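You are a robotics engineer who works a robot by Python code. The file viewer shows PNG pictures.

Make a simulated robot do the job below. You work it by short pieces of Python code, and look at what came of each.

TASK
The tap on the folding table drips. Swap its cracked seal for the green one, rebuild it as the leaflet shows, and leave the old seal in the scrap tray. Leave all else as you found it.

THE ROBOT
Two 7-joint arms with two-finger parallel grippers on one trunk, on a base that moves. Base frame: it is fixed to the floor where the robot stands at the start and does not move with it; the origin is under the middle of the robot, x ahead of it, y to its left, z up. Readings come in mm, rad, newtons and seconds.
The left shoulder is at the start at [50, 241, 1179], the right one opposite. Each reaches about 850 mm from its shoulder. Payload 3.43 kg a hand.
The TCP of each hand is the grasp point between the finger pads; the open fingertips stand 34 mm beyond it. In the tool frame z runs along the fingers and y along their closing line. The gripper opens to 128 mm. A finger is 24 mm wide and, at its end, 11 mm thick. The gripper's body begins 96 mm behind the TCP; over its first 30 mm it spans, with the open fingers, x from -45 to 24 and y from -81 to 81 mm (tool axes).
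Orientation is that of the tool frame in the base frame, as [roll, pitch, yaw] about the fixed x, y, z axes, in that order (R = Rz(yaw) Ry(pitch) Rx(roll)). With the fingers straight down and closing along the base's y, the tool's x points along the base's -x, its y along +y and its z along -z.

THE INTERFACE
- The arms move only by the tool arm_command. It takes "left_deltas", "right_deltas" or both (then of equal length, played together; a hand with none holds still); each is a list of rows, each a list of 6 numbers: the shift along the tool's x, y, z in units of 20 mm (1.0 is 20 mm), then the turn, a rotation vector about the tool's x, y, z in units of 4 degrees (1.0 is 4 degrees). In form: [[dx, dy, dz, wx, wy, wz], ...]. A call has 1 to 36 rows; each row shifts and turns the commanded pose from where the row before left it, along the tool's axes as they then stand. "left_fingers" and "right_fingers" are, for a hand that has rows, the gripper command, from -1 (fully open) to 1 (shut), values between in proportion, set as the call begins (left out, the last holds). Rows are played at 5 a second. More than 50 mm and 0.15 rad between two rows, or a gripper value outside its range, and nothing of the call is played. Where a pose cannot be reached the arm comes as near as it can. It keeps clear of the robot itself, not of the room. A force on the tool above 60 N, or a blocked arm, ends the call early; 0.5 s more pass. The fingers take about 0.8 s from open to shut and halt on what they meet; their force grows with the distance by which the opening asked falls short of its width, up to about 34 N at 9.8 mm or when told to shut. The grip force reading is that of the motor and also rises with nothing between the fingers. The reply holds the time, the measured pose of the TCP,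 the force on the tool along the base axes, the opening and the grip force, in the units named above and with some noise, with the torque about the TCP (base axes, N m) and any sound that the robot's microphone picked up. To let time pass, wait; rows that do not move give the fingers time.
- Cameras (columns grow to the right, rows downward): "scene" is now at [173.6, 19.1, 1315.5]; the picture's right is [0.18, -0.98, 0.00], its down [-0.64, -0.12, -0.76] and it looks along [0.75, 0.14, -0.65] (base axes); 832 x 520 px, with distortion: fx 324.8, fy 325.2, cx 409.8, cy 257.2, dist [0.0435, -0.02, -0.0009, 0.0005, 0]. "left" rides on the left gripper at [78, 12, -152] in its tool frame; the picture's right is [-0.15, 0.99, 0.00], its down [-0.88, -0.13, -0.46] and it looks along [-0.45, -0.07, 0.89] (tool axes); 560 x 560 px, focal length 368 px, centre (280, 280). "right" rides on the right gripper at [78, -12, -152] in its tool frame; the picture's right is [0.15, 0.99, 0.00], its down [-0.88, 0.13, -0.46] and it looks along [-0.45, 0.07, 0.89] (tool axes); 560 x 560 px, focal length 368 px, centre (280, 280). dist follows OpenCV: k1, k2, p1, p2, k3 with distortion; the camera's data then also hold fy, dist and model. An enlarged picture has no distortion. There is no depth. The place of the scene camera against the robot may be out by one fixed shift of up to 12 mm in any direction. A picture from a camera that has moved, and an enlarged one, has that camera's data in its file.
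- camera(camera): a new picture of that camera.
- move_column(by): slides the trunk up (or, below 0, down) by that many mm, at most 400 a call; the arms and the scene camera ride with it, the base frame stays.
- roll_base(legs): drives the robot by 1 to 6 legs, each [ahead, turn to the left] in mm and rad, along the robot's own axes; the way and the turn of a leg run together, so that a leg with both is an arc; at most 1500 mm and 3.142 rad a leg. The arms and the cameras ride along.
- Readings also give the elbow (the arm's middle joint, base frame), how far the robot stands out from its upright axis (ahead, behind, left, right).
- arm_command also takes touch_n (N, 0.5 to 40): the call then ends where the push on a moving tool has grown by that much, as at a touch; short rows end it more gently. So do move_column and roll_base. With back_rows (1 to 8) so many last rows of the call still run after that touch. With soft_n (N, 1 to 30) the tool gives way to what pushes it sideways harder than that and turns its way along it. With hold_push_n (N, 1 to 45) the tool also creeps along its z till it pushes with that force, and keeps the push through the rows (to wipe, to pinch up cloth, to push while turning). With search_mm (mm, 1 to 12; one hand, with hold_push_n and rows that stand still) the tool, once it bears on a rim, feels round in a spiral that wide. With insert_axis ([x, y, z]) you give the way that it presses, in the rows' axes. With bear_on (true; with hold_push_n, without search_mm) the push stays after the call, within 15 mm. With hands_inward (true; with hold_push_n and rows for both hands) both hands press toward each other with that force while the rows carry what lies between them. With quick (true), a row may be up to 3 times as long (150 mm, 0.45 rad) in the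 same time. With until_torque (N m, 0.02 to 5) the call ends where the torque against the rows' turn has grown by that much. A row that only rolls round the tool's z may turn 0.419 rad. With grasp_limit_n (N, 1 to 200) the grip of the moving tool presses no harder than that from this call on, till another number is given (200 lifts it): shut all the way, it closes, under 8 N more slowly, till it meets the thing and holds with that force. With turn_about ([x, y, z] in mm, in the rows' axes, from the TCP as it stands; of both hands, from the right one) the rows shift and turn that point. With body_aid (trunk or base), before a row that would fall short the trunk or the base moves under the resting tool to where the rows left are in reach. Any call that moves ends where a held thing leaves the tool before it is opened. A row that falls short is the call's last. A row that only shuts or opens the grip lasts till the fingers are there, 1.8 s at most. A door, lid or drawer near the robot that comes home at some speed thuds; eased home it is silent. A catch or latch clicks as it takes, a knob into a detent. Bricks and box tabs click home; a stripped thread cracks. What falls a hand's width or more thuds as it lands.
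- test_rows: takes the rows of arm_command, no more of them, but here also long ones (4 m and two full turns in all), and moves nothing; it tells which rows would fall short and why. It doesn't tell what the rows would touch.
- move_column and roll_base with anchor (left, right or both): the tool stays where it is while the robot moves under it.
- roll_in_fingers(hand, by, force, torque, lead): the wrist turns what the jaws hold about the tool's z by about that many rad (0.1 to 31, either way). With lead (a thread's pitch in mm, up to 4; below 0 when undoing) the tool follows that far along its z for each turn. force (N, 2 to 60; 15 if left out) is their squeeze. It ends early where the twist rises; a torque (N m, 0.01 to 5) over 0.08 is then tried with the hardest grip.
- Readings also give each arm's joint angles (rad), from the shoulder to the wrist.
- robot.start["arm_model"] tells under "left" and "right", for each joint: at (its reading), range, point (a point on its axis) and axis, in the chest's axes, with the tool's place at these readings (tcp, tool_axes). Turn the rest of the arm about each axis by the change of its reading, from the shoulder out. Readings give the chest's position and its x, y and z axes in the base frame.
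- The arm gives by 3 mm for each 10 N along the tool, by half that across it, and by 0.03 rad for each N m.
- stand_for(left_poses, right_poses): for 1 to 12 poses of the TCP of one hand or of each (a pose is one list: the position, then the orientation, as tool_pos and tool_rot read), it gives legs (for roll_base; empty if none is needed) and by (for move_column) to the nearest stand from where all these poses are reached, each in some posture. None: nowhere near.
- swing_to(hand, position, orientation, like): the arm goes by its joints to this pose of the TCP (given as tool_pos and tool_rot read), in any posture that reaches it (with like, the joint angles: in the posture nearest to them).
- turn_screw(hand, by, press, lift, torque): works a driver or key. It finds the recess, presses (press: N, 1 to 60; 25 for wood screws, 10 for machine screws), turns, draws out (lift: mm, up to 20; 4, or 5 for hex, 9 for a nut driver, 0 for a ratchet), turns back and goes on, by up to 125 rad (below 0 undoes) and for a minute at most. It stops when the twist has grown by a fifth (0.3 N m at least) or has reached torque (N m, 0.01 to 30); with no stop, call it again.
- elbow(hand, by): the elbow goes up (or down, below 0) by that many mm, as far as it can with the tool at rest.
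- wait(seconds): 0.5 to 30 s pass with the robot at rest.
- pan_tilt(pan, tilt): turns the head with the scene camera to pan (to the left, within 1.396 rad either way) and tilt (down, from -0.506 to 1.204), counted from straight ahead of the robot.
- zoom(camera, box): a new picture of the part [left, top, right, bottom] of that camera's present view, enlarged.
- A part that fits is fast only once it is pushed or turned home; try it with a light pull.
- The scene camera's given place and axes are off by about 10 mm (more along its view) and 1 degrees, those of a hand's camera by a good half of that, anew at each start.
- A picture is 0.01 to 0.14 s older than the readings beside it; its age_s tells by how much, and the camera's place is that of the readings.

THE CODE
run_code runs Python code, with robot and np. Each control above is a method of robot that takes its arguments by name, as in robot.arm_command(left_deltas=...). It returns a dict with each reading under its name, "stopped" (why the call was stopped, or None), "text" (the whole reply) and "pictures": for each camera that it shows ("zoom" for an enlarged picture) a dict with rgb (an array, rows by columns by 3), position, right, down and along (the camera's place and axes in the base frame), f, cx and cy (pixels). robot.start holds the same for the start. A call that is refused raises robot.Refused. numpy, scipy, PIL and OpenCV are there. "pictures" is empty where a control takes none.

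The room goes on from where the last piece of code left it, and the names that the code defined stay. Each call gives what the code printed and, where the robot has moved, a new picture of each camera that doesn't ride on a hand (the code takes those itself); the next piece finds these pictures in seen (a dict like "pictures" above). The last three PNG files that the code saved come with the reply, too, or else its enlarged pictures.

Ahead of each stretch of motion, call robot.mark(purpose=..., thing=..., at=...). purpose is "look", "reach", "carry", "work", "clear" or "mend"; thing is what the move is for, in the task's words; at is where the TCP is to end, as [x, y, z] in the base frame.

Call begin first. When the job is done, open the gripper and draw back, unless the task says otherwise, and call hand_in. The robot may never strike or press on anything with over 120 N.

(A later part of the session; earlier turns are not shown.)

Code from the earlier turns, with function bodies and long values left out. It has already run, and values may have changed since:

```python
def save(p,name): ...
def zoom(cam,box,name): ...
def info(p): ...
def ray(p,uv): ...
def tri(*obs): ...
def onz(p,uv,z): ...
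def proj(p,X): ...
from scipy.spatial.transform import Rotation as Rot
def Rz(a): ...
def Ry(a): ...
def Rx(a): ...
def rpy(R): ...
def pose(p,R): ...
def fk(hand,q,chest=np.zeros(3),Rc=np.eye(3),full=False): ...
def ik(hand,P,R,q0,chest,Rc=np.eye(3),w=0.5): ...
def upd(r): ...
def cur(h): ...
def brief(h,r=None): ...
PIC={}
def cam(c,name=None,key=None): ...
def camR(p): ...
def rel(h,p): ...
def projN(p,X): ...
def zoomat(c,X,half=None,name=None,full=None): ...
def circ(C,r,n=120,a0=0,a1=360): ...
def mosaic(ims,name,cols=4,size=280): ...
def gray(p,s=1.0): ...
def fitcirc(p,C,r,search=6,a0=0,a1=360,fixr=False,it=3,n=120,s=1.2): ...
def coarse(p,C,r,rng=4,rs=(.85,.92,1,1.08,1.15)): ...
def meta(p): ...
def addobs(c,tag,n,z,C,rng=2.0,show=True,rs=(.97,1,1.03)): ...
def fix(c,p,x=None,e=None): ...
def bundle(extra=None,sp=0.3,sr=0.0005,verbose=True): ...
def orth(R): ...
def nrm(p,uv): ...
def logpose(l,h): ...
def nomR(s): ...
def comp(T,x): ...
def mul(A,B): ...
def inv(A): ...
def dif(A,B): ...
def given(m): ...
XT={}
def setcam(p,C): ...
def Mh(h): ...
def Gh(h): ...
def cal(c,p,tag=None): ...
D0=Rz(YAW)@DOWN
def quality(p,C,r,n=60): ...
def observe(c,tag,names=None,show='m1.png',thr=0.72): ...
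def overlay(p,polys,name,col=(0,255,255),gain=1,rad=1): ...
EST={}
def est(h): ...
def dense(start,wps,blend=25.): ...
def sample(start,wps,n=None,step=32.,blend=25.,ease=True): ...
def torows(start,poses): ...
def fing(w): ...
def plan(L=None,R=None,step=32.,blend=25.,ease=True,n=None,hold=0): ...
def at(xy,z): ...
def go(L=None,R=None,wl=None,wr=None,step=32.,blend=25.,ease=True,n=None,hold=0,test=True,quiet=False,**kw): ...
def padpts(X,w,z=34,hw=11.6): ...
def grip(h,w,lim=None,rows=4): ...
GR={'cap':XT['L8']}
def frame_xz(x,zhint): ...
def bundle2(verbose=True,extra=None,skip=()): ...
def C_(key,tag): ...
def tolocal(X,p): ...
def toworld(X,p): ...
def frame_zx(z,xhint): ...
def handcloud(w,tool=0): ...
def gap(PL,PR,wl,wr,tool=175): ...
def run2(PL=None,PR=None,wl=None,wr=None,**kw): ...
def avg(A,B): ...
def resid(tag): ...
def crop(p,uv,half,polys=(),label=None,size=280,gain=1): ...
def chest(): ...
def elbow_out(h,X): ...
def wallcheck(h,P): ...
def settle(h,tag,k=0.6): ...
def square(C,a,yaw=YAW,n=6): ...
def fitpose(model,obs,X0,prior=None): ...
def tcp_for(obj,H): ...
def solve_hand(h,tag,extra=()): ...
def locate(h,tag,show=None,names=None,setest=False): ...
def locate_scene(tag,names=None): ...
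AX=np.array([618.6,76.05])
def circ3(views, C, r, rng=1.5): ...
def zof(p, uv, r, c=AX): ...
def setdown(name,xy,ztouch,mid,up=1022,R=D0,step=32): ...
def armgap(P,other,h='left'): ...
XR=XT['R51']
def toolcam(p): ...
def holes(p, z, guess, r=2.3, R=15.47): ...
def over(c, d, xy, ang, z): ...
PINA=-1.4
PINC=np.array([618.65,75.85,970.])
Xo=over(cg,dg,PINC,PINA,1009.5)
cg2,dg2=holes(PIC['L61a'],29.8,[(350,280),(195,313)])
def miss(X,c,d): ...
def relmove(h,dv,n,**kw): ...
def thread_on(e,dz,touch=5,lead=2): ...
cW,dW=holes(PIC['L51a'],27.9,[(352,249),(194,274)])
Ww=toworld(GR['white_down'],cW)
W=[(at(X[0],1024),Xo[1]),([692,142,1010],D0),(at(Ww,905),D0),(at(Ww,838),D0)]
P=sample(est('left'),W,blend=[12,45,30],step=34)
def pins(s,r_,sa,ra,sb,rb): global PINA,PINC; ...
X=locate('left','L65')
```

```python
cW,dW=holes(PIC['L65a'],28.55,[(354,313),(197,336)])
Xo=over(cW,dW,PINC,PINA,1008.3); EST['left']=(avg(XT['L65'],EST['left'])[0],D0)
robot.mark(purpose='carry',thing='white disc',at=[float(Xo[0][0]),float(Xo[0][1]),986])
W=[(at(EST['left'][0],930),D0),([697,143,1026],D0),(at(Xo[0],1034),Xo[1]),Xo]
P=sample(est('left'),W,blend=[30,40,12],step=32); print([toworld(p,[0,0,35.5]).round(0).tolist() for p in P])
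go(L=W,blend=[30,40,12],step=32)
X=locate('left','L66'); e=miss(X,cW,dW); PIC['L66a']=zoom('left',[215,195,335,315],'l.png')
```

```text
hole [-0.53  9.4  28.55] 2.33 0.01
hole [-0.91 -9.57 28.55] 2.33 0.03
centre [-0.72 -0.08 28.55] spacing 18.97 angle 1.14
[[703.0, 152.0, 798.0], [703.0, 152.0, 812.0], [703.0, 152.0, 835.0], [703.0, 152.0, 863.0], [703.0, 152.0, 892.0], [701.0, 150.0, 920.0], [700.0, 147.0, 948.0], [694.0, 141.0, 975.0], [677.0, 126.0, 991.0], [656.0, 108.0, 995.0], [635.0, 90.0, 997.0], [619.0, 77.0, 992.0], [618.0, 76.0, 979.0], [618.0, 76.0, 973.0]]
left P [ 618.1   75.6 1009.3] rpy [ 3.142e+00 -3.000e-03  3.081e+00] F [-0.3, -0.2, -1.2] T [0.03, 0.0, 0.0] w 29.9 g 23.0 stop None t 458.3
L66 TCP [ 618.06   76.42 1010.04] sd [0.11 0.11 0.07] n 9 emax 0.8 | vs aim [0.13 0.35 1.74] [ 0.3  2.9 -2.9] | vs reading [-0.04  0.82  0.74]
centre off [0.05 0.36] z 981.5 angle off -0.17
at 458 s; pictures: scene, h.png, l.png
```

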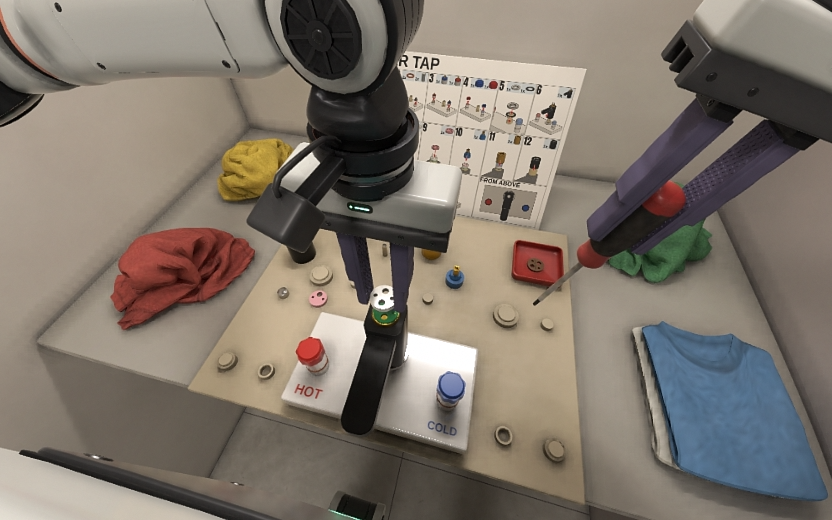

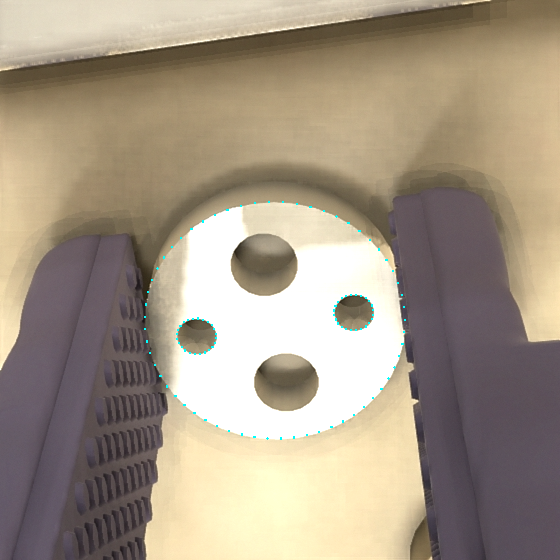

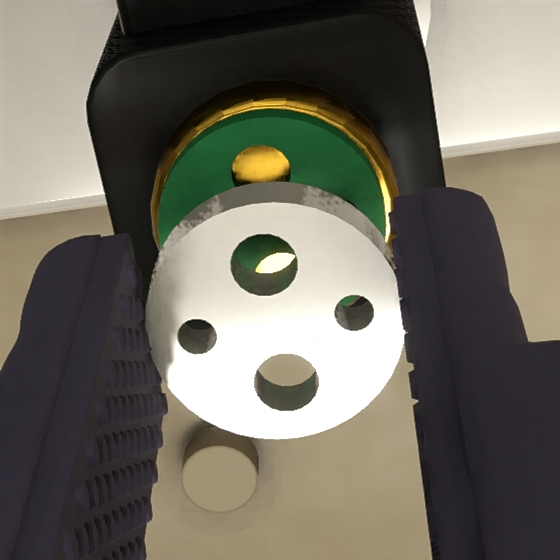

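```python
robot.mark(purpose='work',thing='white disc',at=[618,76,986])
EST['left']=X
r=thread_on(np.array([-.3,.55]),-27,touch=5)
X=locate('left','L67'); e=miss(X,cW,dW)
PIC['L67a']=zoom('left',[215,195,335,315],'l.png'); zoomat('scene',at(AX,958),full=C_('S61','S61'),name='s.png',half=45);
```

```text
left P [619.6  75.7 985.6] rpy [ 3.141 -0.009  3.083] F [-2.2, -0.2, 0.4] T [0.02, 0.04, 0.02] w 29.9 g 22.6 stop stopped in row 13 (left hand): the force on the tool changed by as much as was asked; the commanded pose now lies on the row's line, as far along as the tool got t 461.5
L67 TCP [618.83  75.94 985.9 ] sd [0.1  0.11 0.08] n 8 emax 0.4 | vs aim [-0.77  0.24  0.3 ] [-0.4 -0.1  0. ] | vs reading [-0.77  0.24  0.3 ]
centre off [ 0.64 -0.11] z 957.3 angle off -0.12
at 461 s; pictures: scene, l.png, s.png
```

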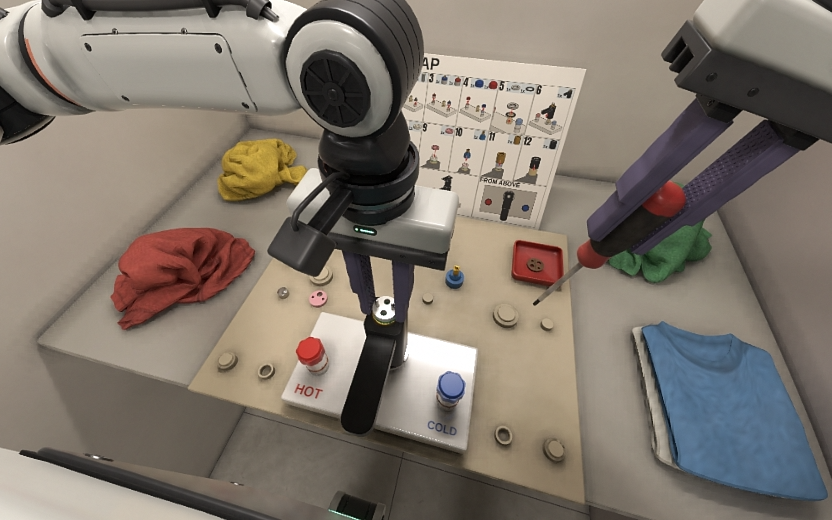

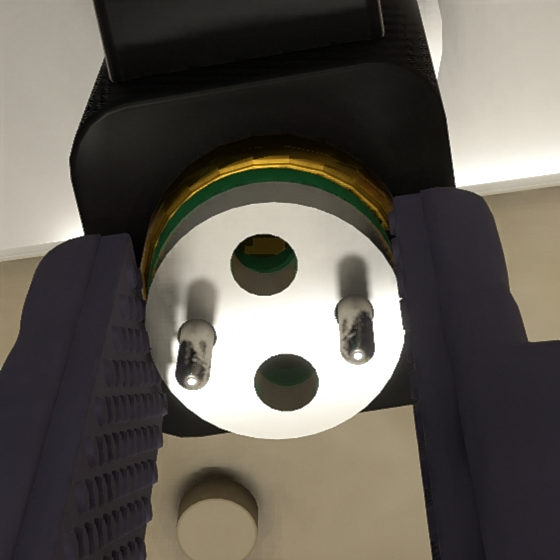

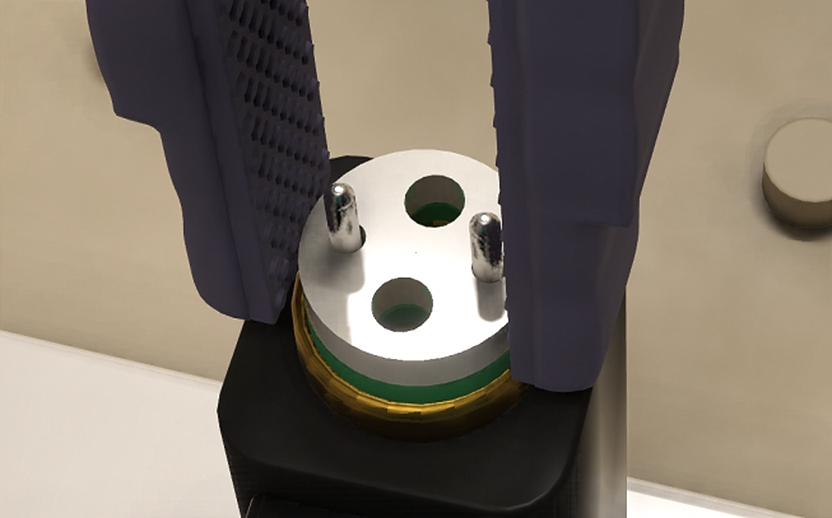

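```python
EST['left']=(X[0]+[.4,0,0],Rot.from_rotvec([0,.004,0]).as_matrix()@Xo[1])
robot.mark(purpose='clear',thing='white disc',at=[619,76,1020])
grip('left',44,rows=1)
cP,dP=holes(PIC['L46a'],28.1,[(352,254),(194,280)]); Pw=onz(C_('L57','L57'),(89,63),799.2); print(toworld(GR['pink_down'],cP),Pw); Pw=toworld(GR['pink_down'],cP)
robot.mark(purpose='reach',thing='pink disc',at=[float(Pw[0]),float(Pw[1]),827.6])
W=[(at(X[0],1024),Xo[1]),([683,192,1005],D0),(at(Pw,900),D0),(at(Pw,838),D0)]
go(L=W,blend=[12,50,30],step=34)
X=locate('left','L68'); PIC['L68a']=zoom('left',[215,195,335,315],'l.png')
locate_scene('S68'); locate('right','R68')
PIC['S68a']=zoomat('scene',at(AX,958),full=C_('S68','S68'),name='s.png',half=45); PIC['R68a']=zoomat('right',at(AX,958),full=C_('R68','R68'),name='r.png',half=36)
circ3([C_('S68a','S68'),C_('R68a','R68')],at(AX,957.1),15.4,rng=1.2)
```

```text
left P [620.2  78.2 985.1] rpy [-3.135e+00  1.000e-03  3.085e+00] F [0.7, 0.0, 0.7] T [-0.01, 0.01, 0.03] w 43.9 g 0.1 stop None t 462.2
hole [ 1.22  9.38 28.1 ] 2.34 0.01
hole [ 0.62 -9.64 28.1 ] 2.34 0.01
centre [ 0.92 -0.13 28.1 ] spacing 19.03 angle 1.81
[699.83732817 226.06014533 799.72532718] [700.5 226.9 799.2]
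left P [699.7 224.5 836.8] rpy [-3.136e+00  2.000e-03  3.083e+00] F [-0.2, -0.9, -0.6] T [-0.01, 0.01, -0.01] w 43.9 g 0.0 stop None t 465.4
L68 TCP [699.37 224.17 836.87] sd [0.43 0.44 0.43] n 0 emax 0.0 | vs aim [-0.47 -1.89 -1.13] [-4.8 -0.2  1.2] | vs reading [-0.33 -0.33  0.07]
  drop hot 2.3
R68 TCP [ 668.35 -141.94 1104.16] sd [0.25 0.18 0.17] n 7 emax 0.6 | vs aim [ 0.35 -1.94 -2.84] [4.  2.5 2.3] | vs reading [-0.55 -0.24  0.16]
circle [619.06  75.95 957.16] r [15.48, 15.48] res [0.0, 0.0]
at 465 s; pictures: scene, l.png, s.png, r.png
```

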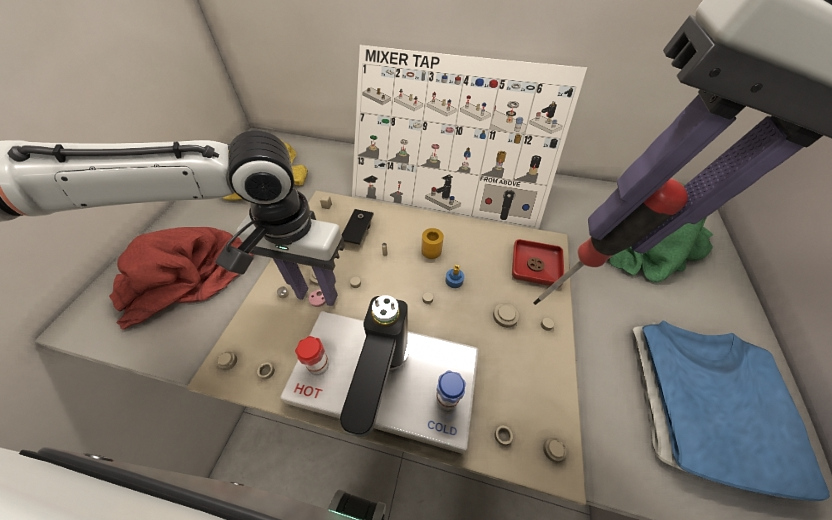

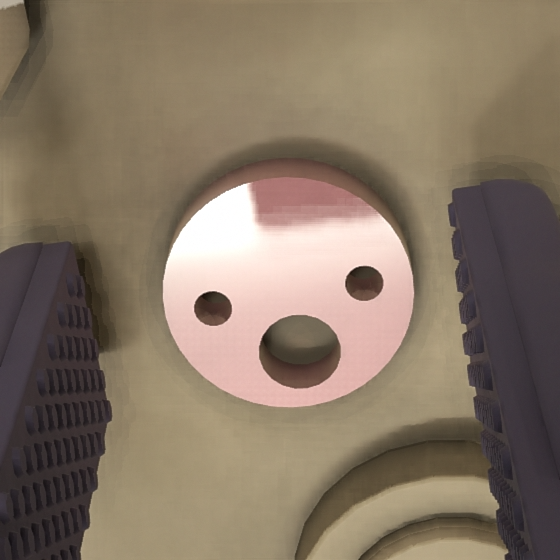

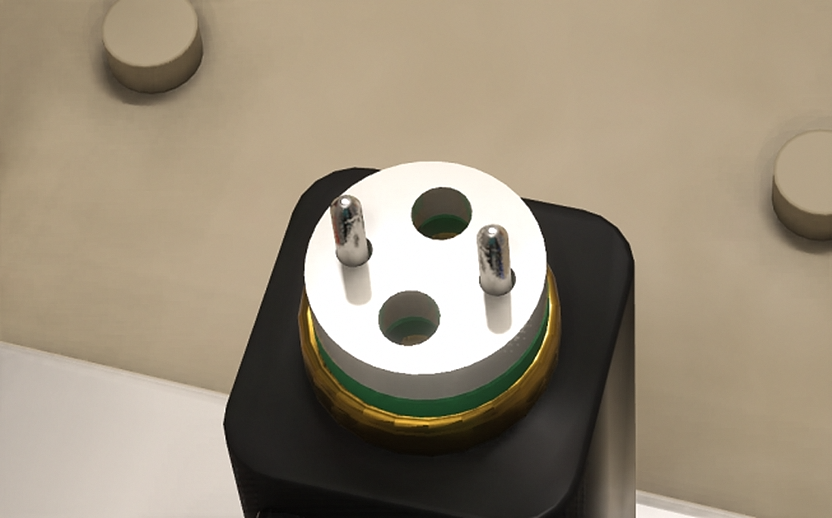

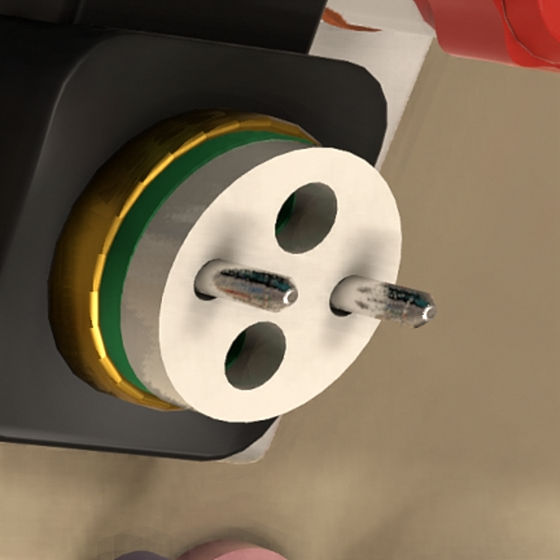

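```python
pins(C_('S68a','S68'),C_('R68a','R68'),(344.5,202),(428,313),(492.5,231.5),(290,296))
c,d=holes(PIC['L68a'],37.6,[(364,283),(213,308)])
dv=XT['L68'][1]@np.array([c[0],c[1],0]); print(dv)
r=relmove('left',[dv[0],dv[1],-9.2],4,touch_n=2.5)
grip('left',0,lim=25,rows=1)
X=locate('left','L69'); PIC['L69a']=zoom('left',[215,195,335,315],'l.png')
```

```text
(array([619.1,  85.6, 969.7]), [0.1, 0.1]) (array([618.3,  66.5, 970. ]), [0.1, 0.1])
pins [618.7   76.05 969.85] -2.4
hole [-0.85 10.88 37.6 ] 2.34 0.25
hole [-1.52 -8.14 37.6 ] 2.33 0.02
centre [-1.19  1.37 37.6 ] spacing 19.03 angle 2.01
[ 1.26336871  1.29620372 -0.0059838 ]
left P [701.7 225.7 827.2] rpy [-3.136  0.     3.084] F [0.4, -0.9, 0.0] T [-0.01, -0.02, -0.02] w 43.9 g 0.0 stop None t 466.7
left P [701.8 225.6 827.1] rpy [-3.136  0.     3.084] F [-0.3, -0.4, 0.5] T [-0.02, -0.04, -0.01] w 29.6 g 22.7 stop None t 468.4
L69 TCP [701.82 225.66 826.75] sd [0.43 0.44 0.43] n 0 emax 0.0 | vs aim [ 0.72 -1.7  -2.05] [-4.7  0.4  0.6] | vs reading [ 0.02  0.06 -0.35]
at 468 s; pictures: scene, h.png, l.png
```

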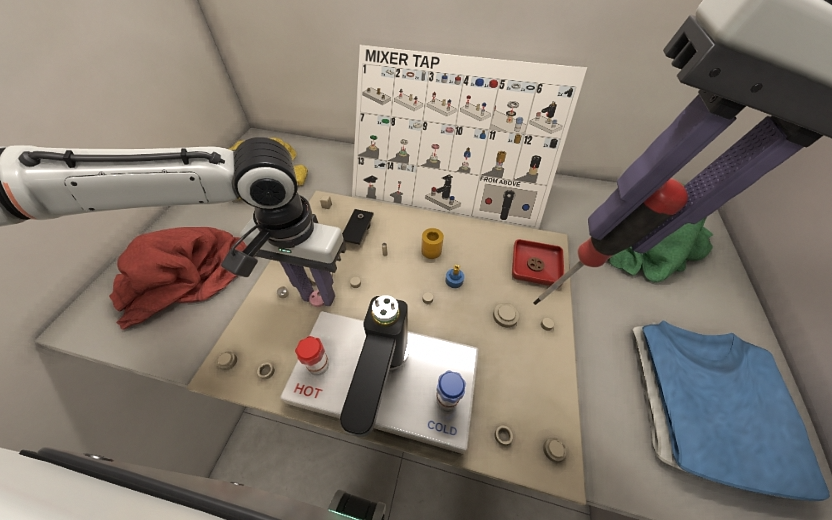

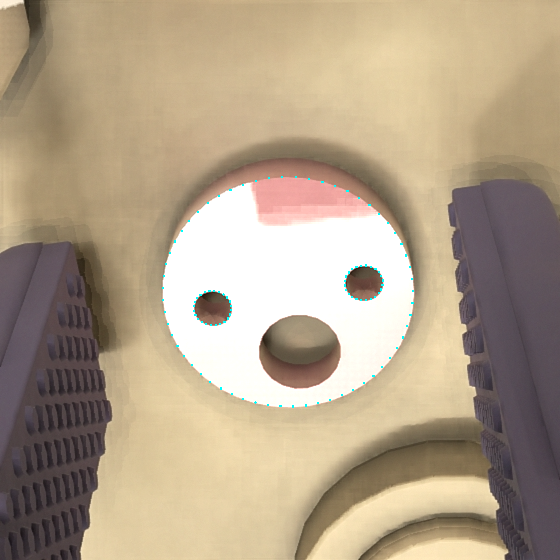

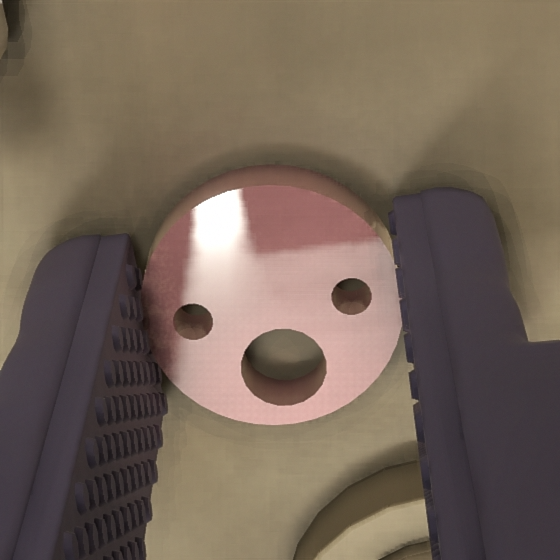

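```python
cP,dP=holes(PIC['L69a'],27.6,[(351,296),(193,321)])
Xo=over(cP,dP,PINC,PINA,1007.6); EST['left']=(EST['left'][0]+[.4,-1.2,-1.3],orth(D0+XT['L69'][1]))
robot.mark(purpose='carry',thing='pink disc',at=[float(Xo[0][0]),float(Xo[0][1]),992])
W=[(at(EST['left'][0],905),D0),([683,190,1022],D0),(at(Xo[0],1034),Xo[1]),Xo]
go(L=W,blend=[30,50,12],step=32)
X=locate('left','L70'); e=miss(X,cP,dP); PIC['L70a']=zoom('left',[215,195,335,315],'l.png')
```

```text
hole [ 2.04  9.39 27.6 ] 2.34 0.01
hole [ 1.51 -9.58 27.6 ] 2.34 0.23
centre [ 1.77 -0.09 27.6 ] spacing 18.98 angle 1.58
left P [ 619.1   78.7 1008.4] rpy [3.141e+00 2.000e-03 3.067e+00] F [0.1, 0.2, 0.4] T [0.02, 0.01, 0.01] w 29.6 g 23.2 stop None t 471.9
L70 TCP [ 619.15   78.06 1008.12] sd [0.11 0.12 0.09] n 8 emax 0.7 | vs aim [-1.32  2.04  0.52] [-0.7 -2.6 -5.5] | vs reading [ 0.05 -0.64 -0.28]
centre off [-1.25  2.03] z 980.5 angle off -0.32
at 472 s; pictures: scene, h.png, l.png
```

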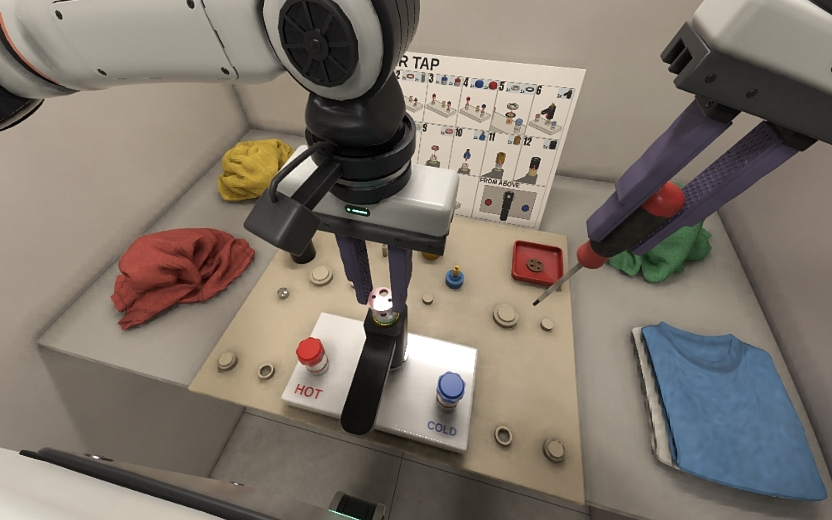

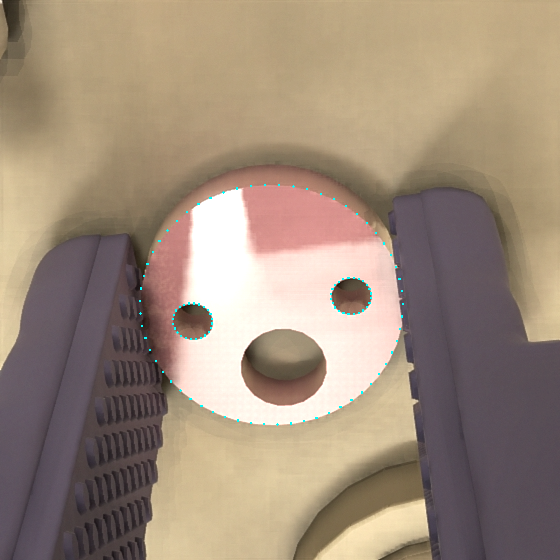

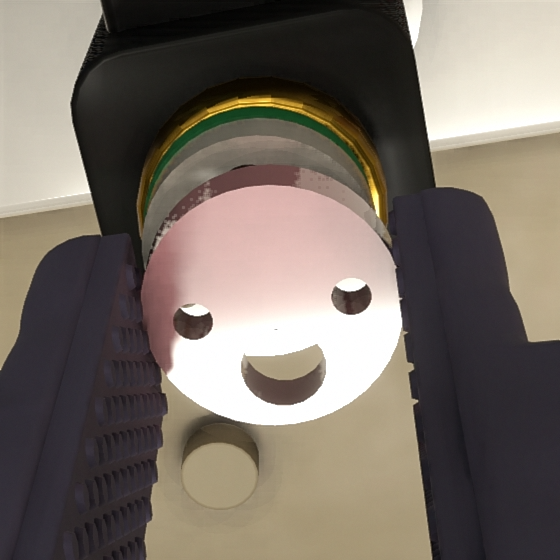

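```python
EST['left']=X
r=relmove('left',[-e[0],-e[1],-2.6],3,touch_n=4)
X=locate('left','L71'); e=miss(X,cP,dP)
```

```text
left P [ 619.3   74.7 1006.4] rpy [3.141e+00 2.000e-03 3.067e+00] F [0.1, -0.3, -1.5] T [0.01, 0.01, 0.0] w 29.6 g 22.6 stop None t 472.8
L71 TCP [ 619.7    74.74 1006.2 ] sd [0.11 0.12 0.09] n 8 emax 0.7 | vs aim [-0.7  -1.29  0.68] [ 0.2 -0.6  0.8] | vs reading [ 0.4   0.04 -0.2 ]
centre off [-0.69 -1.29] z 978.6 angle off -0.27
at 473 s; pictures: scene, 1607_zoom.png, 1608_zoom.png, 1609_zoom.png
```

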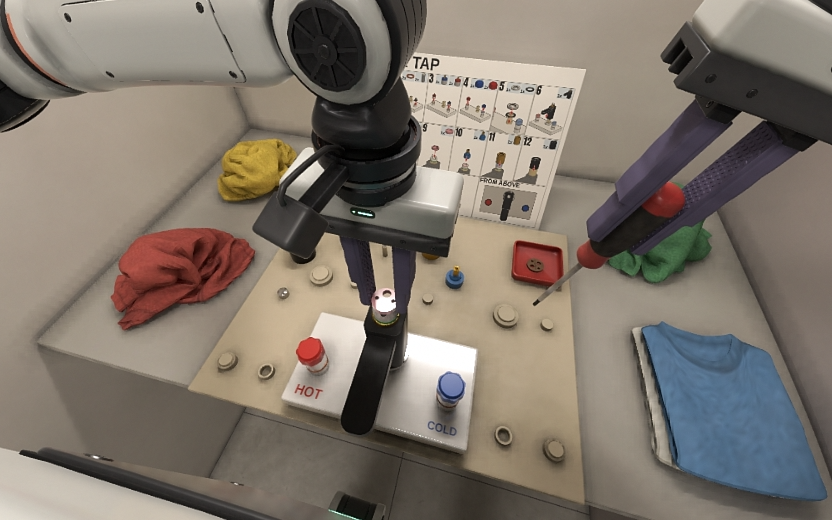

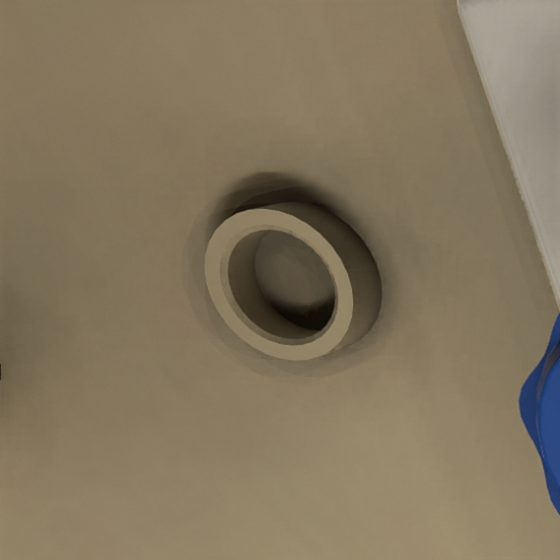

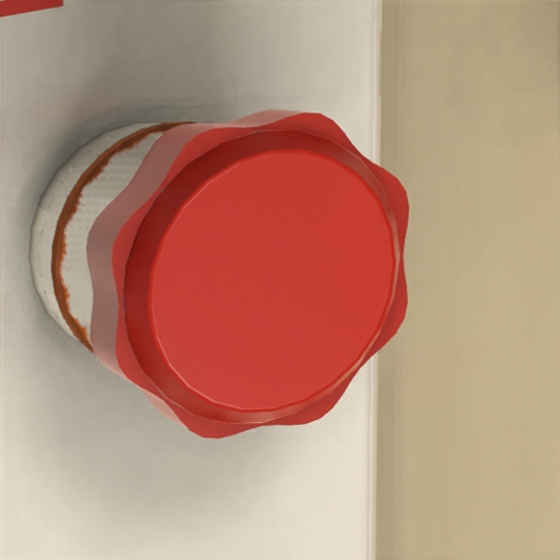

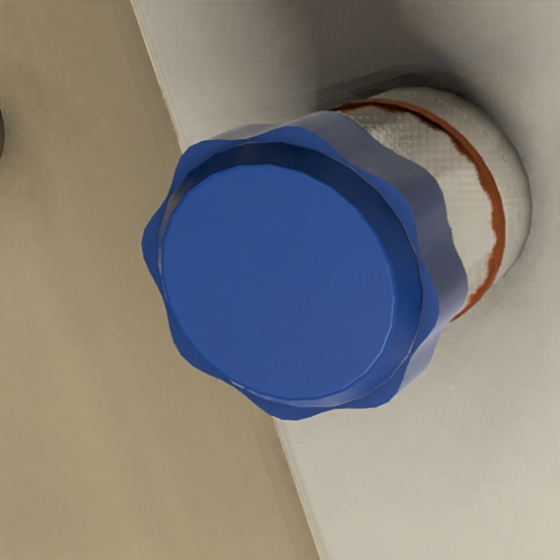

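```python
robot.mark(purpose='work',thing='pink disc',at=[620.4,76,992])
EST['left']=X
r=thread_on(np.array([-.55,-.85]),-17.5,touch=5)
X=locate('left','L72'); e=miss(X,cP,dP)
PIC['L72a']=zoom('left',[215,195,335,315],'l.png'); zoomat('scene',at(AX,962),full=C_('S61','S61'),name='s.png',half=45);
```

```text
left P [620.4  75.4 991.6] rpy [3.141e+00 2.000e-03 3.068e+00] F [-1.3, 0.3, 0.9] T [0.0, -0.02, -0.03] w 29.6 g 22.8 stop stopped in row 9 (left hand): the force on the tool changed by as much as was asked; the commanded pose now lies on the row's line, as far along as the tool got t 475.2
L72 TCP [620.8   75.44 991.85] sd [0.1  0.11 0.08] n 8 emax 0.4 | vs aim [0.4  0.04 0.25] [-1.3 -0.5 -0.1] | vs reading [0.4  0.04 0.25]
centre off [ 0.4 -0.6] z 964.2 angle off -0.25
at 475 s; pictures: scene, l.png, s.png
```

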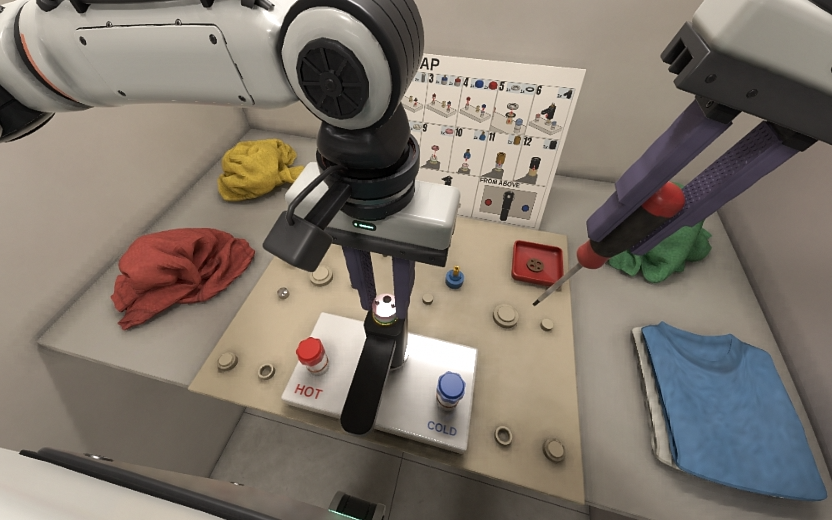

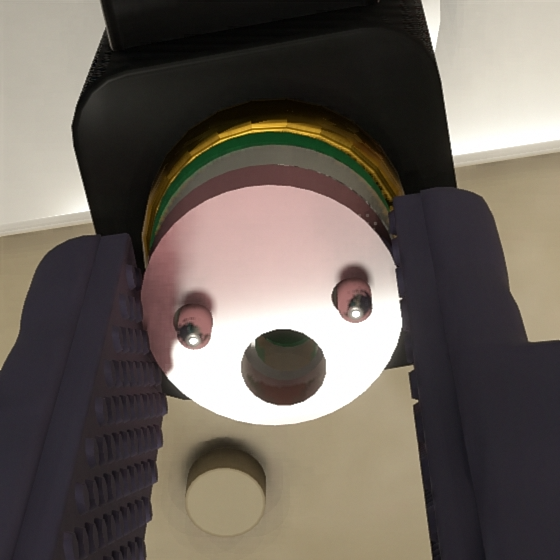

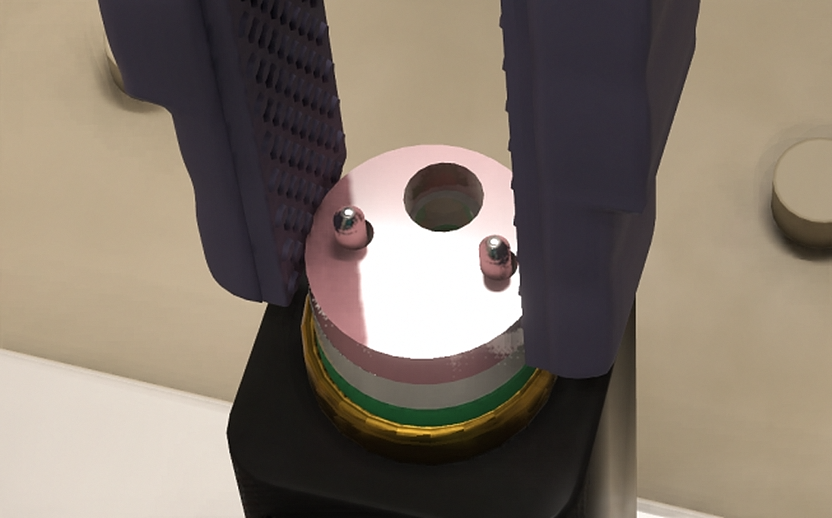

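```python
EST['left']=(X[0],orth(Xo[1]+X[1]))
robot.mark(purpose='clear',thing='pink disc',at=[620,76,1022])
grip('left',46,rows=1)
Bw=GR['blue_down'][0]+[-.25,0,0]
robot.mark(purpose='reach',thing='blue cartridge',at=[float(Bw[0]),float(Bw[1]),829])
W=[(at(X[0],1026),Xo[1]),([750,15,1015],D0),(at(Bw,910),D0),(at(Bw,843),D0)]
P=sample(est('left'),W,blend=[12,60,30],step=34); print(gap(P,[XR]*len(P),46,29))
go(L=W,blend=[12,60,30],step=34)
X=locate('left','L73'); PIC['L73a']=zoom('left',[215,195,335,315],'l.png')
locate_scene('S73'); locate('right','R73')
PIC['S73a']=zoomat('scene',at(AX,962),full=C_('S73','S73'),name='s.png',half=45); PIC['R73a']=zoomat('right',at(AX,962),full=C_('R73','R73'),name='r.png',half=36)
circ3([C_('S73a','S73'),C_('R73a','R73')],at(AX,964),15.4,rng=1.2)
l=C_('L73a','L73'); print(fitcirc(l,*coarse(l,at(Bw,808.5),16.46,rng=3,rs=(1,)),search=3))
```

```text
left P [620.9  74.7 991.8] rpy [3.141e+00 2.000e-03 3.068e+00] F [0.6, -0.1, 0.0] T [-0.02, 0.02, -0.01] w 45.7 g 0.0 stop None t 475.7
[80, 72, 61, 53, 46, 42, 43, 45, 51, 56, 63, 75, 77, 79, 78]
left P [787.1  -7.  843.8] rpy [-3.141e+00 -3.000e-03  3.085e+00] F [0.1, -0.2, -0.3] T [0.03, 0.01, 0.02] w 45.7 g 0.1 stop None t 479.1
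L73 TCP [786.98  -7.09 844.  ] sd [0.07 0.09 0.18] n 2 emax 0.4 | vs aim [1.65 0.13 1.  ] [0.4 2.2 3.3] | vs reading [-0.12 -0.09  0.2 ]
R73 TCP [ 668.49 -141.97 1104.53] sd [0.2  0.18 0.15] n 8 emax 2.0 | vs aim [ 0.49 -1.97 -2.47] [4.1 2.5 2.1] | vs reading [-0.41 -0.27  0.33]
circle [619.05  75.54 964.17] r [15.47, 15.47] res [0.0, 0.0]
(array([785.13929051,  -7.38420565, 808.5       ]), np.float64(16.426098241017414), 0.2123274316375788)
at 479 s; pictures: scene, l.png, s.png, r.png
```

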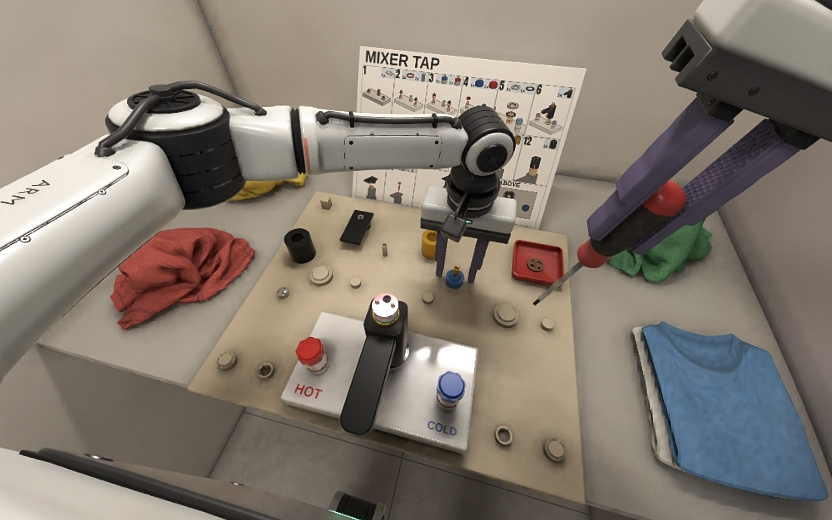

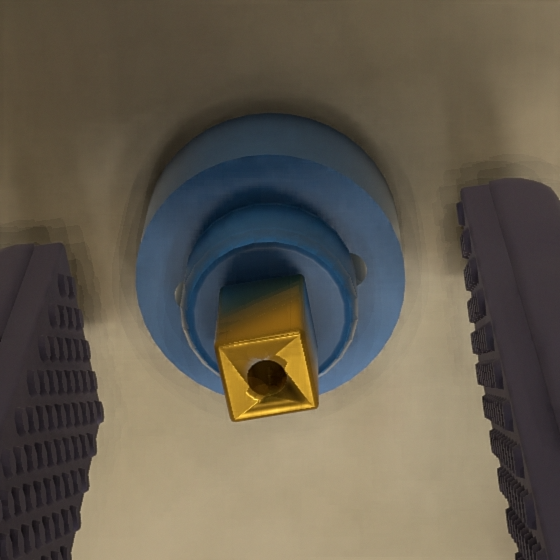

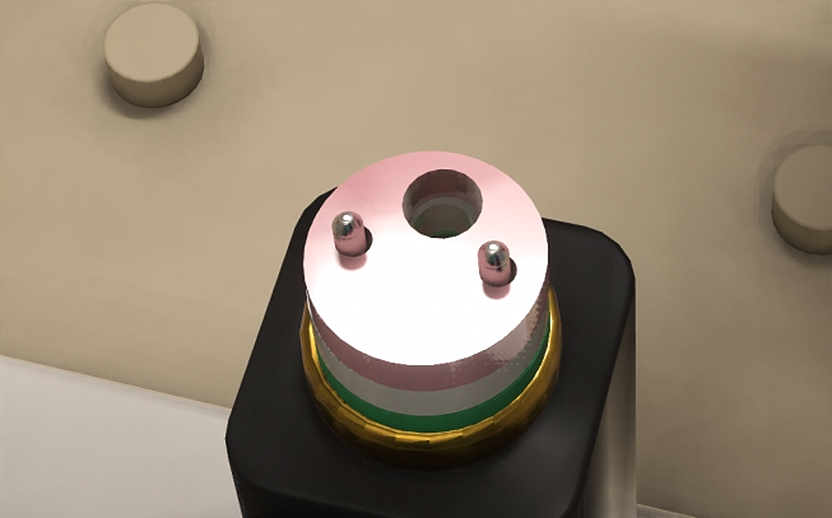

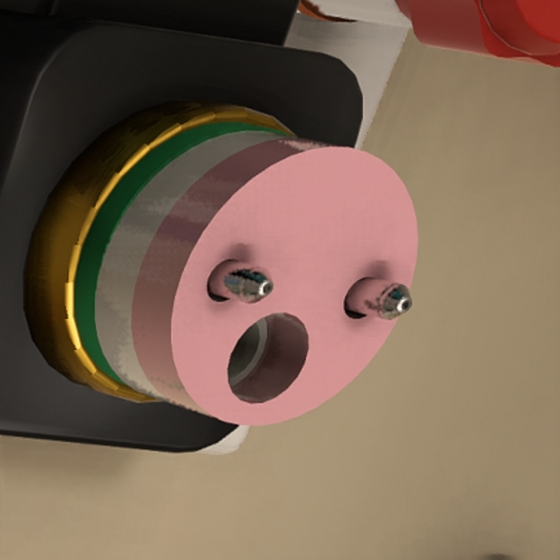

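```python
pins(C_('S73a','S73'),C_('R73a','R73'),(346,218),(404.5,302),(493.5,247),(264.5,288.5))
r=relmove('left',[-1.3,-.2,-14.8],4,touch_n=3)
grip('left',0,lim=200,rows=1)
X=locate('left','L74'); PIC['L74a']=zoom('left',[215,205,335,325],'l.png')
```

```text
(array([618.9,  85.4, 970.2]), [0.1, 0.1]) (array([618.5,  66.4, 970.1]), [0.0, 0.0])
pins [618.7   75.9  970.15] -1.21
left P [786.9  -8.9 828.1] rpy [-3.141e+00 -3.000e-03  3.083e+00] F [0.9, 0.9, 1.0] T [0.0, -0.02, -0.02] w 45.7 g 0.2 stop None t 480.3
left P [786.9  -8.9 828. ] rpy [ 3.140e+00 -3.000e-03  3.083e+00] F [0.6, -0.2, 0.1] T [0.03, 0.0, 0.01] w 31.5 g 34.5 stop None t 481.2
L74 TCP [785.82  -9.75 828.04] sd [0.14 0.24 0.37] n 1 emax 0.3 | vs aim [ 1.78 -2.32 -0.16] [1.4 2.1 2.9] | vs reading [-1.08 -0.85  0.04]
at 481 s; pictures: scene, l.png
```

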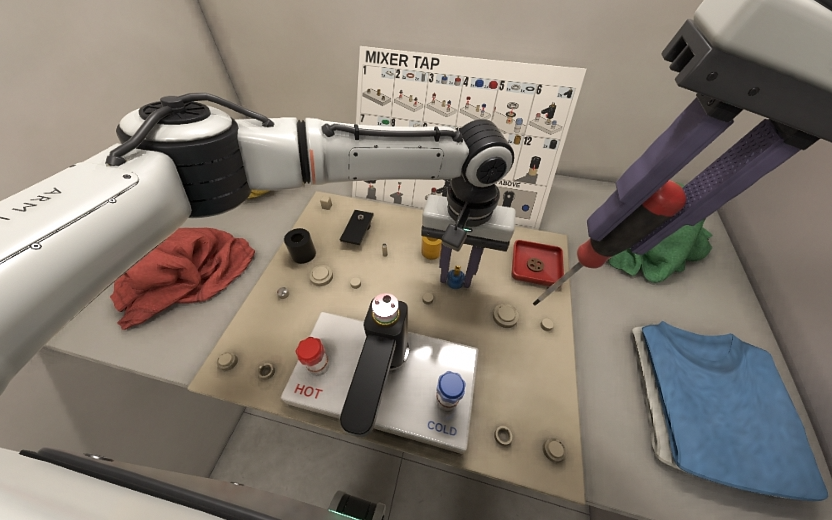

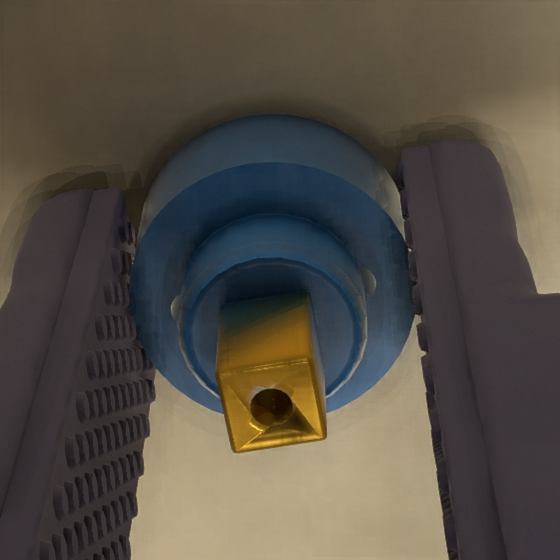

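```python
def onplane(pc,uv,z):
    o,d=ray(pc,uv); return o+d*(z-o[2])/d[2]
def bluefit(p,ztop,corners,hs):
    pc=toolcam(p); C,rr,e=fitcirc(pc,*coarse(pc,[0.5,0,ztop],16.46,rng=2,rs=(1,)),search=3,a0=0,a1=360)
    Q=np.array([onplane(pc,uv,ztop-26.3) for uv in corners]); d=(Q[1]-Q[0])+(Q[2]-Q[3]); d2=(Q[0]-Q[3])+(Q[1]-Q[2])
    a1=np.degrees(np.arctan2(d[0],d[1])); a2=np.degrees(np.arctan2(-d2[1],d2[0])); H=[onplane(pc,uv,ztop) for uv in hs]; dh=H[0]-H[1]
    print('centre',C.round(2),round(rr,2),'stem',Q.mean(0).round(2),'angles',round(a1,2),round(a2,2),'holes',round(np.degrees(np.arctan2(dh[0],dh[1])),2))
    return C,(a1+a2)/2
bluefit(PIC['L41a'],20.3,[(216,376),(306,362),(325,443),(233,458)],[(375,285),(171,313)])
cB,aB=bluefit(PIC['L74a'],19.6,[(217,371),(309,359),(327,439),(233,453)],[(377,282),(171,307)])
```

```text
centre [ 0.27 -0.09 20.3 ] 16.44 stem [ 0.57 -0.02 -6.  ] angles 2.01 2.19 holes 0.33
centre [ 1.01  0.02 19.6 ] 16.36 stem [ 1.42  0.27 -6.7 ] angles 0.77 1.69 holes -0.67
at 481 s; pictures: none, as the robot has not moved
```

```python
PINA=-1.4; dB=np.array([np.sin(np.radians(1.2)),np.cos(np.radians(1.2)),0]); cB=np.array([0.9,0,19.6])
Xo=over(cB,dB,PINC,PINA,1008.3); EST['left']=(EST['left'][0]+[1.4,-.9,0],orth(EST['left'][1]+XT['L74'][1]))
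robot.mark(purpose='carry',thing='blue cartridge',at=[float(Xo[0][0]),float(Xo[0][1]),1000])
W=[(at(EST['left'][0],905),D0),([750,20,1024],D0),(at(Xo[0],1036),Xo[1]),Xo]
go(L=W,blend=[30,60,12],step=32)
X=locate('left','L75'); PIC['L75a']=zoom('left',[215,205,335,325],'l.png')
cB,aB=bluefit(PIC['L75a'],19.6,[(217,371),(309,359),(327,439),(233,453)],[(377,282),(171,307)])
e=miss(X,cB,dB); locate_scene('S75'); s=C_(zoomat('scene',at(AX,975),full=C_('S75','S75'),half=45),'S75')
overlay(s,[circ(toworld(X,cB),16.46,40),circ(toworld(X,cB+[0,0,16.2]),16.46,40)],'s.png')
```

```text
left P [ 618.5   77.3 1007.8] rpy [-3.137  0.     3.093] F [0.6, 0.3, -0.6] T [-0.02, 0.0, -0.03] w 31.5 g 34.0 stop None t 484.7
L75 TCP [ 619.59   77.04 1008.49] sd [0.11 0.13 0.09] n 7 emax 0.9 | vs aim [-0.01  1.18  0.19] [-3.2  1.1 -3.4] | vs reading [ 1.09 -0.26  0.69]
centre [ 1.01  0.02 19.6 ] 16.39 stem [ 1.42  0.27 -6.7 ] angles 0.77 1.69 holes -0.67
centre off [-0.14  1.15] z 988.9 angle off -0.19
at 485 s; pictures: scene, l.png, s.png
```

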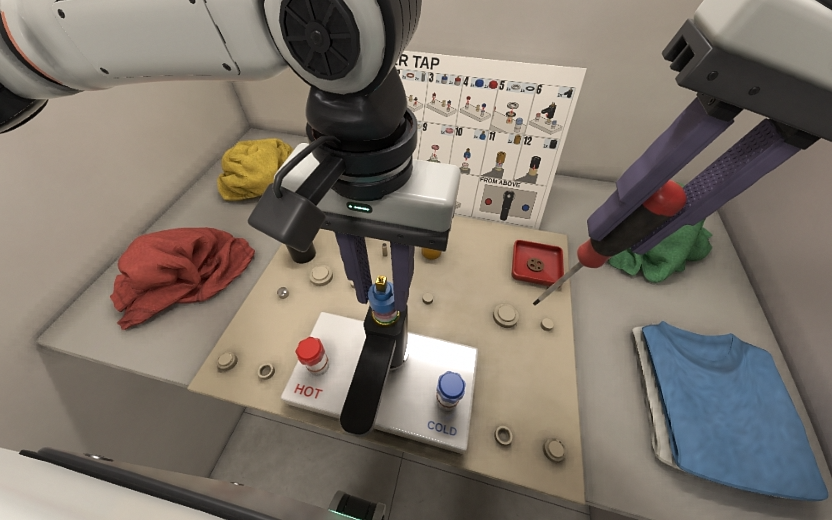

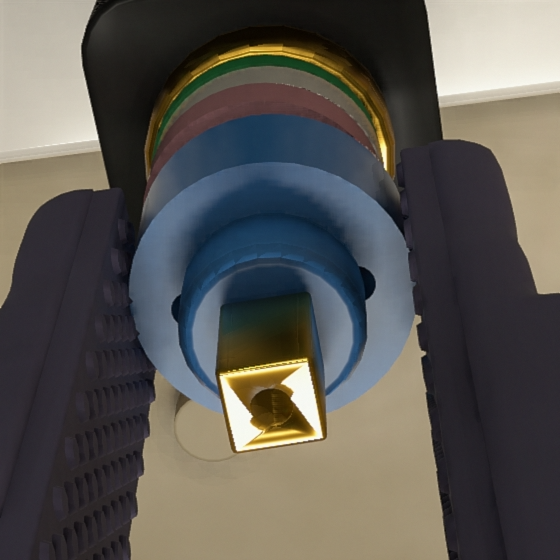

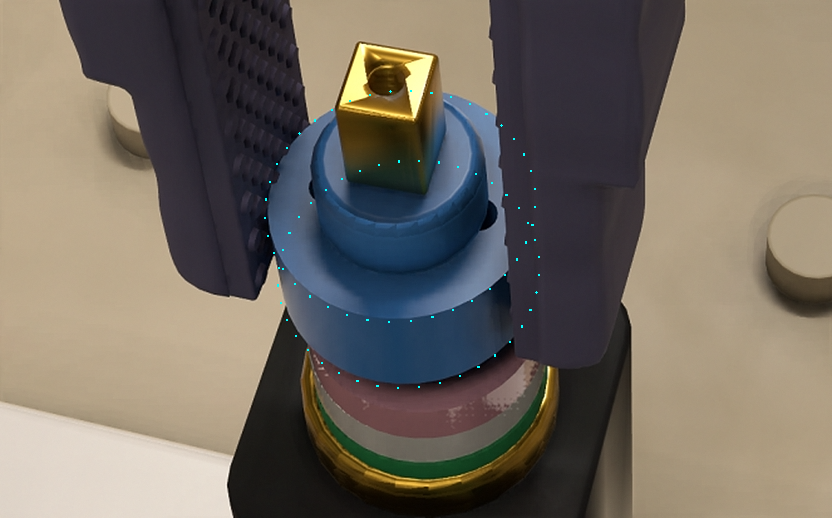

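```python
robot.mark(purpose='work',thing='blue cartridge',at=[619.6,76,1000])
EST['left']=X
r=thread_on(np.array([-.15,.85]),-12,touch=6)
X=locate('left','L76'); e=miss(X,cB,dB)
PIC['L76a']=zoom('left',[215,205,335,325],'l.png'); zoomat('scene',at(AX,970),full=C_('S75','S75'),name='s.png',half=45);
```

```text
left P [ 618.1   76.2 1001.9] rpy [-3.137  0.     3.093] F [0.9, -0.2, -0.6] T [0.01, -0.06, -0.02] w 31.5 g 33.9 stop stopped in row 7 (left hand): the force on the tool changed by as much as was asked; the commanded pose now lies on the row's line, as far along as the tool got t 486.7
L76 TCP [ 618.17   75.72 1000.7 ] sd [0.11 0.12 0.09] n 7 emax 0.7 | vs aim [ 0.07 -0.48 -1.2 ] [ 1.9 -0.2 -0.2] | vs reading [ 0.07 -0.48 -1.2 ]
centre off [-1.54 -0.16] z 981.1 angle off -0.19
at 487 s; pictures: scene, l.png, s.png
```

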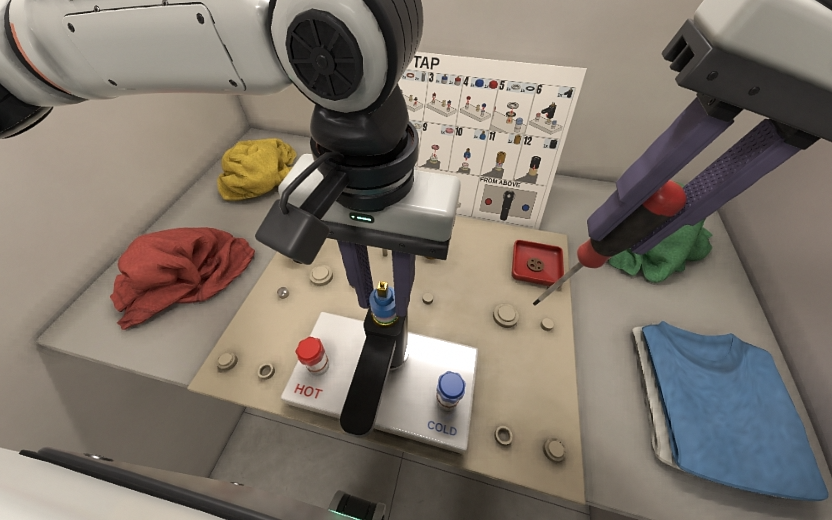

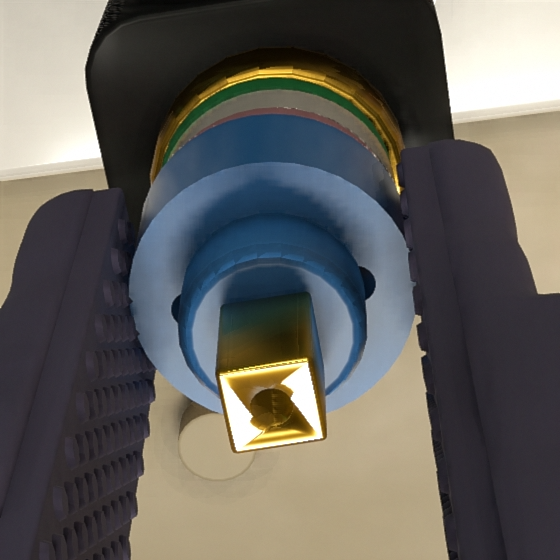

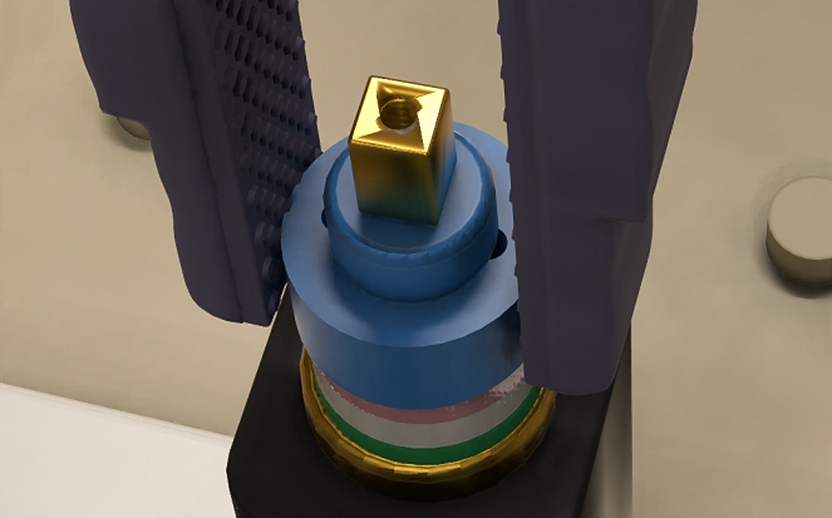

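```python
robot.mark(purpose='clear',thing='blue cartridge',at=[619,76,1055])
grip('left',54,rows=1)
locate_scene('S77'); X=locate('left','L77')
s=C_(zoomat('scene',at(AX,975),full=C_('S77','S77'),half=45,name='s.png'),'S77'); l=C_(zoom('left',[215,205,335,325],'l.png'),'L77')
for p in(s,l): print(fitcirc(p,*coarse(p,at(AX,980),16.46,rng=2,rs=(1,)),search=3))
circ3([s,l],at(AX,980),16.46)
```

```text
left P [ 618.1   76.2 1001.8] rpy [-3.137  0.     3.093] F [0.5, -0.5, 0.3] T [0.01, 0.03, 0.0] w 53.6 g 0.1 stop None t 487.5
L77 TCP [ 618.17   75.67 1000.65] sd [0.11 0.13 0.09] n 6 emax 0.6 | vs aim [ 0.07 -0.53 -1.15] [ 1.3  0.5 -0.3] | vs reading [ 0.07 -0.53 -1.15]
(array([618.42104814,  75.57918609, 980.        ]), np.float64(16.456682053288034), 0.23996840324677038)
(array([618.30891522,  75.46861659, 980.        ]), np.float64(16.47802393274065), 0.23199180256071134)
circle [618.16  75.5  980.41] r [16.44, 16.44] res [0.0, 0.0]
at 488 s; pictures: scene, s.png, l.png
```

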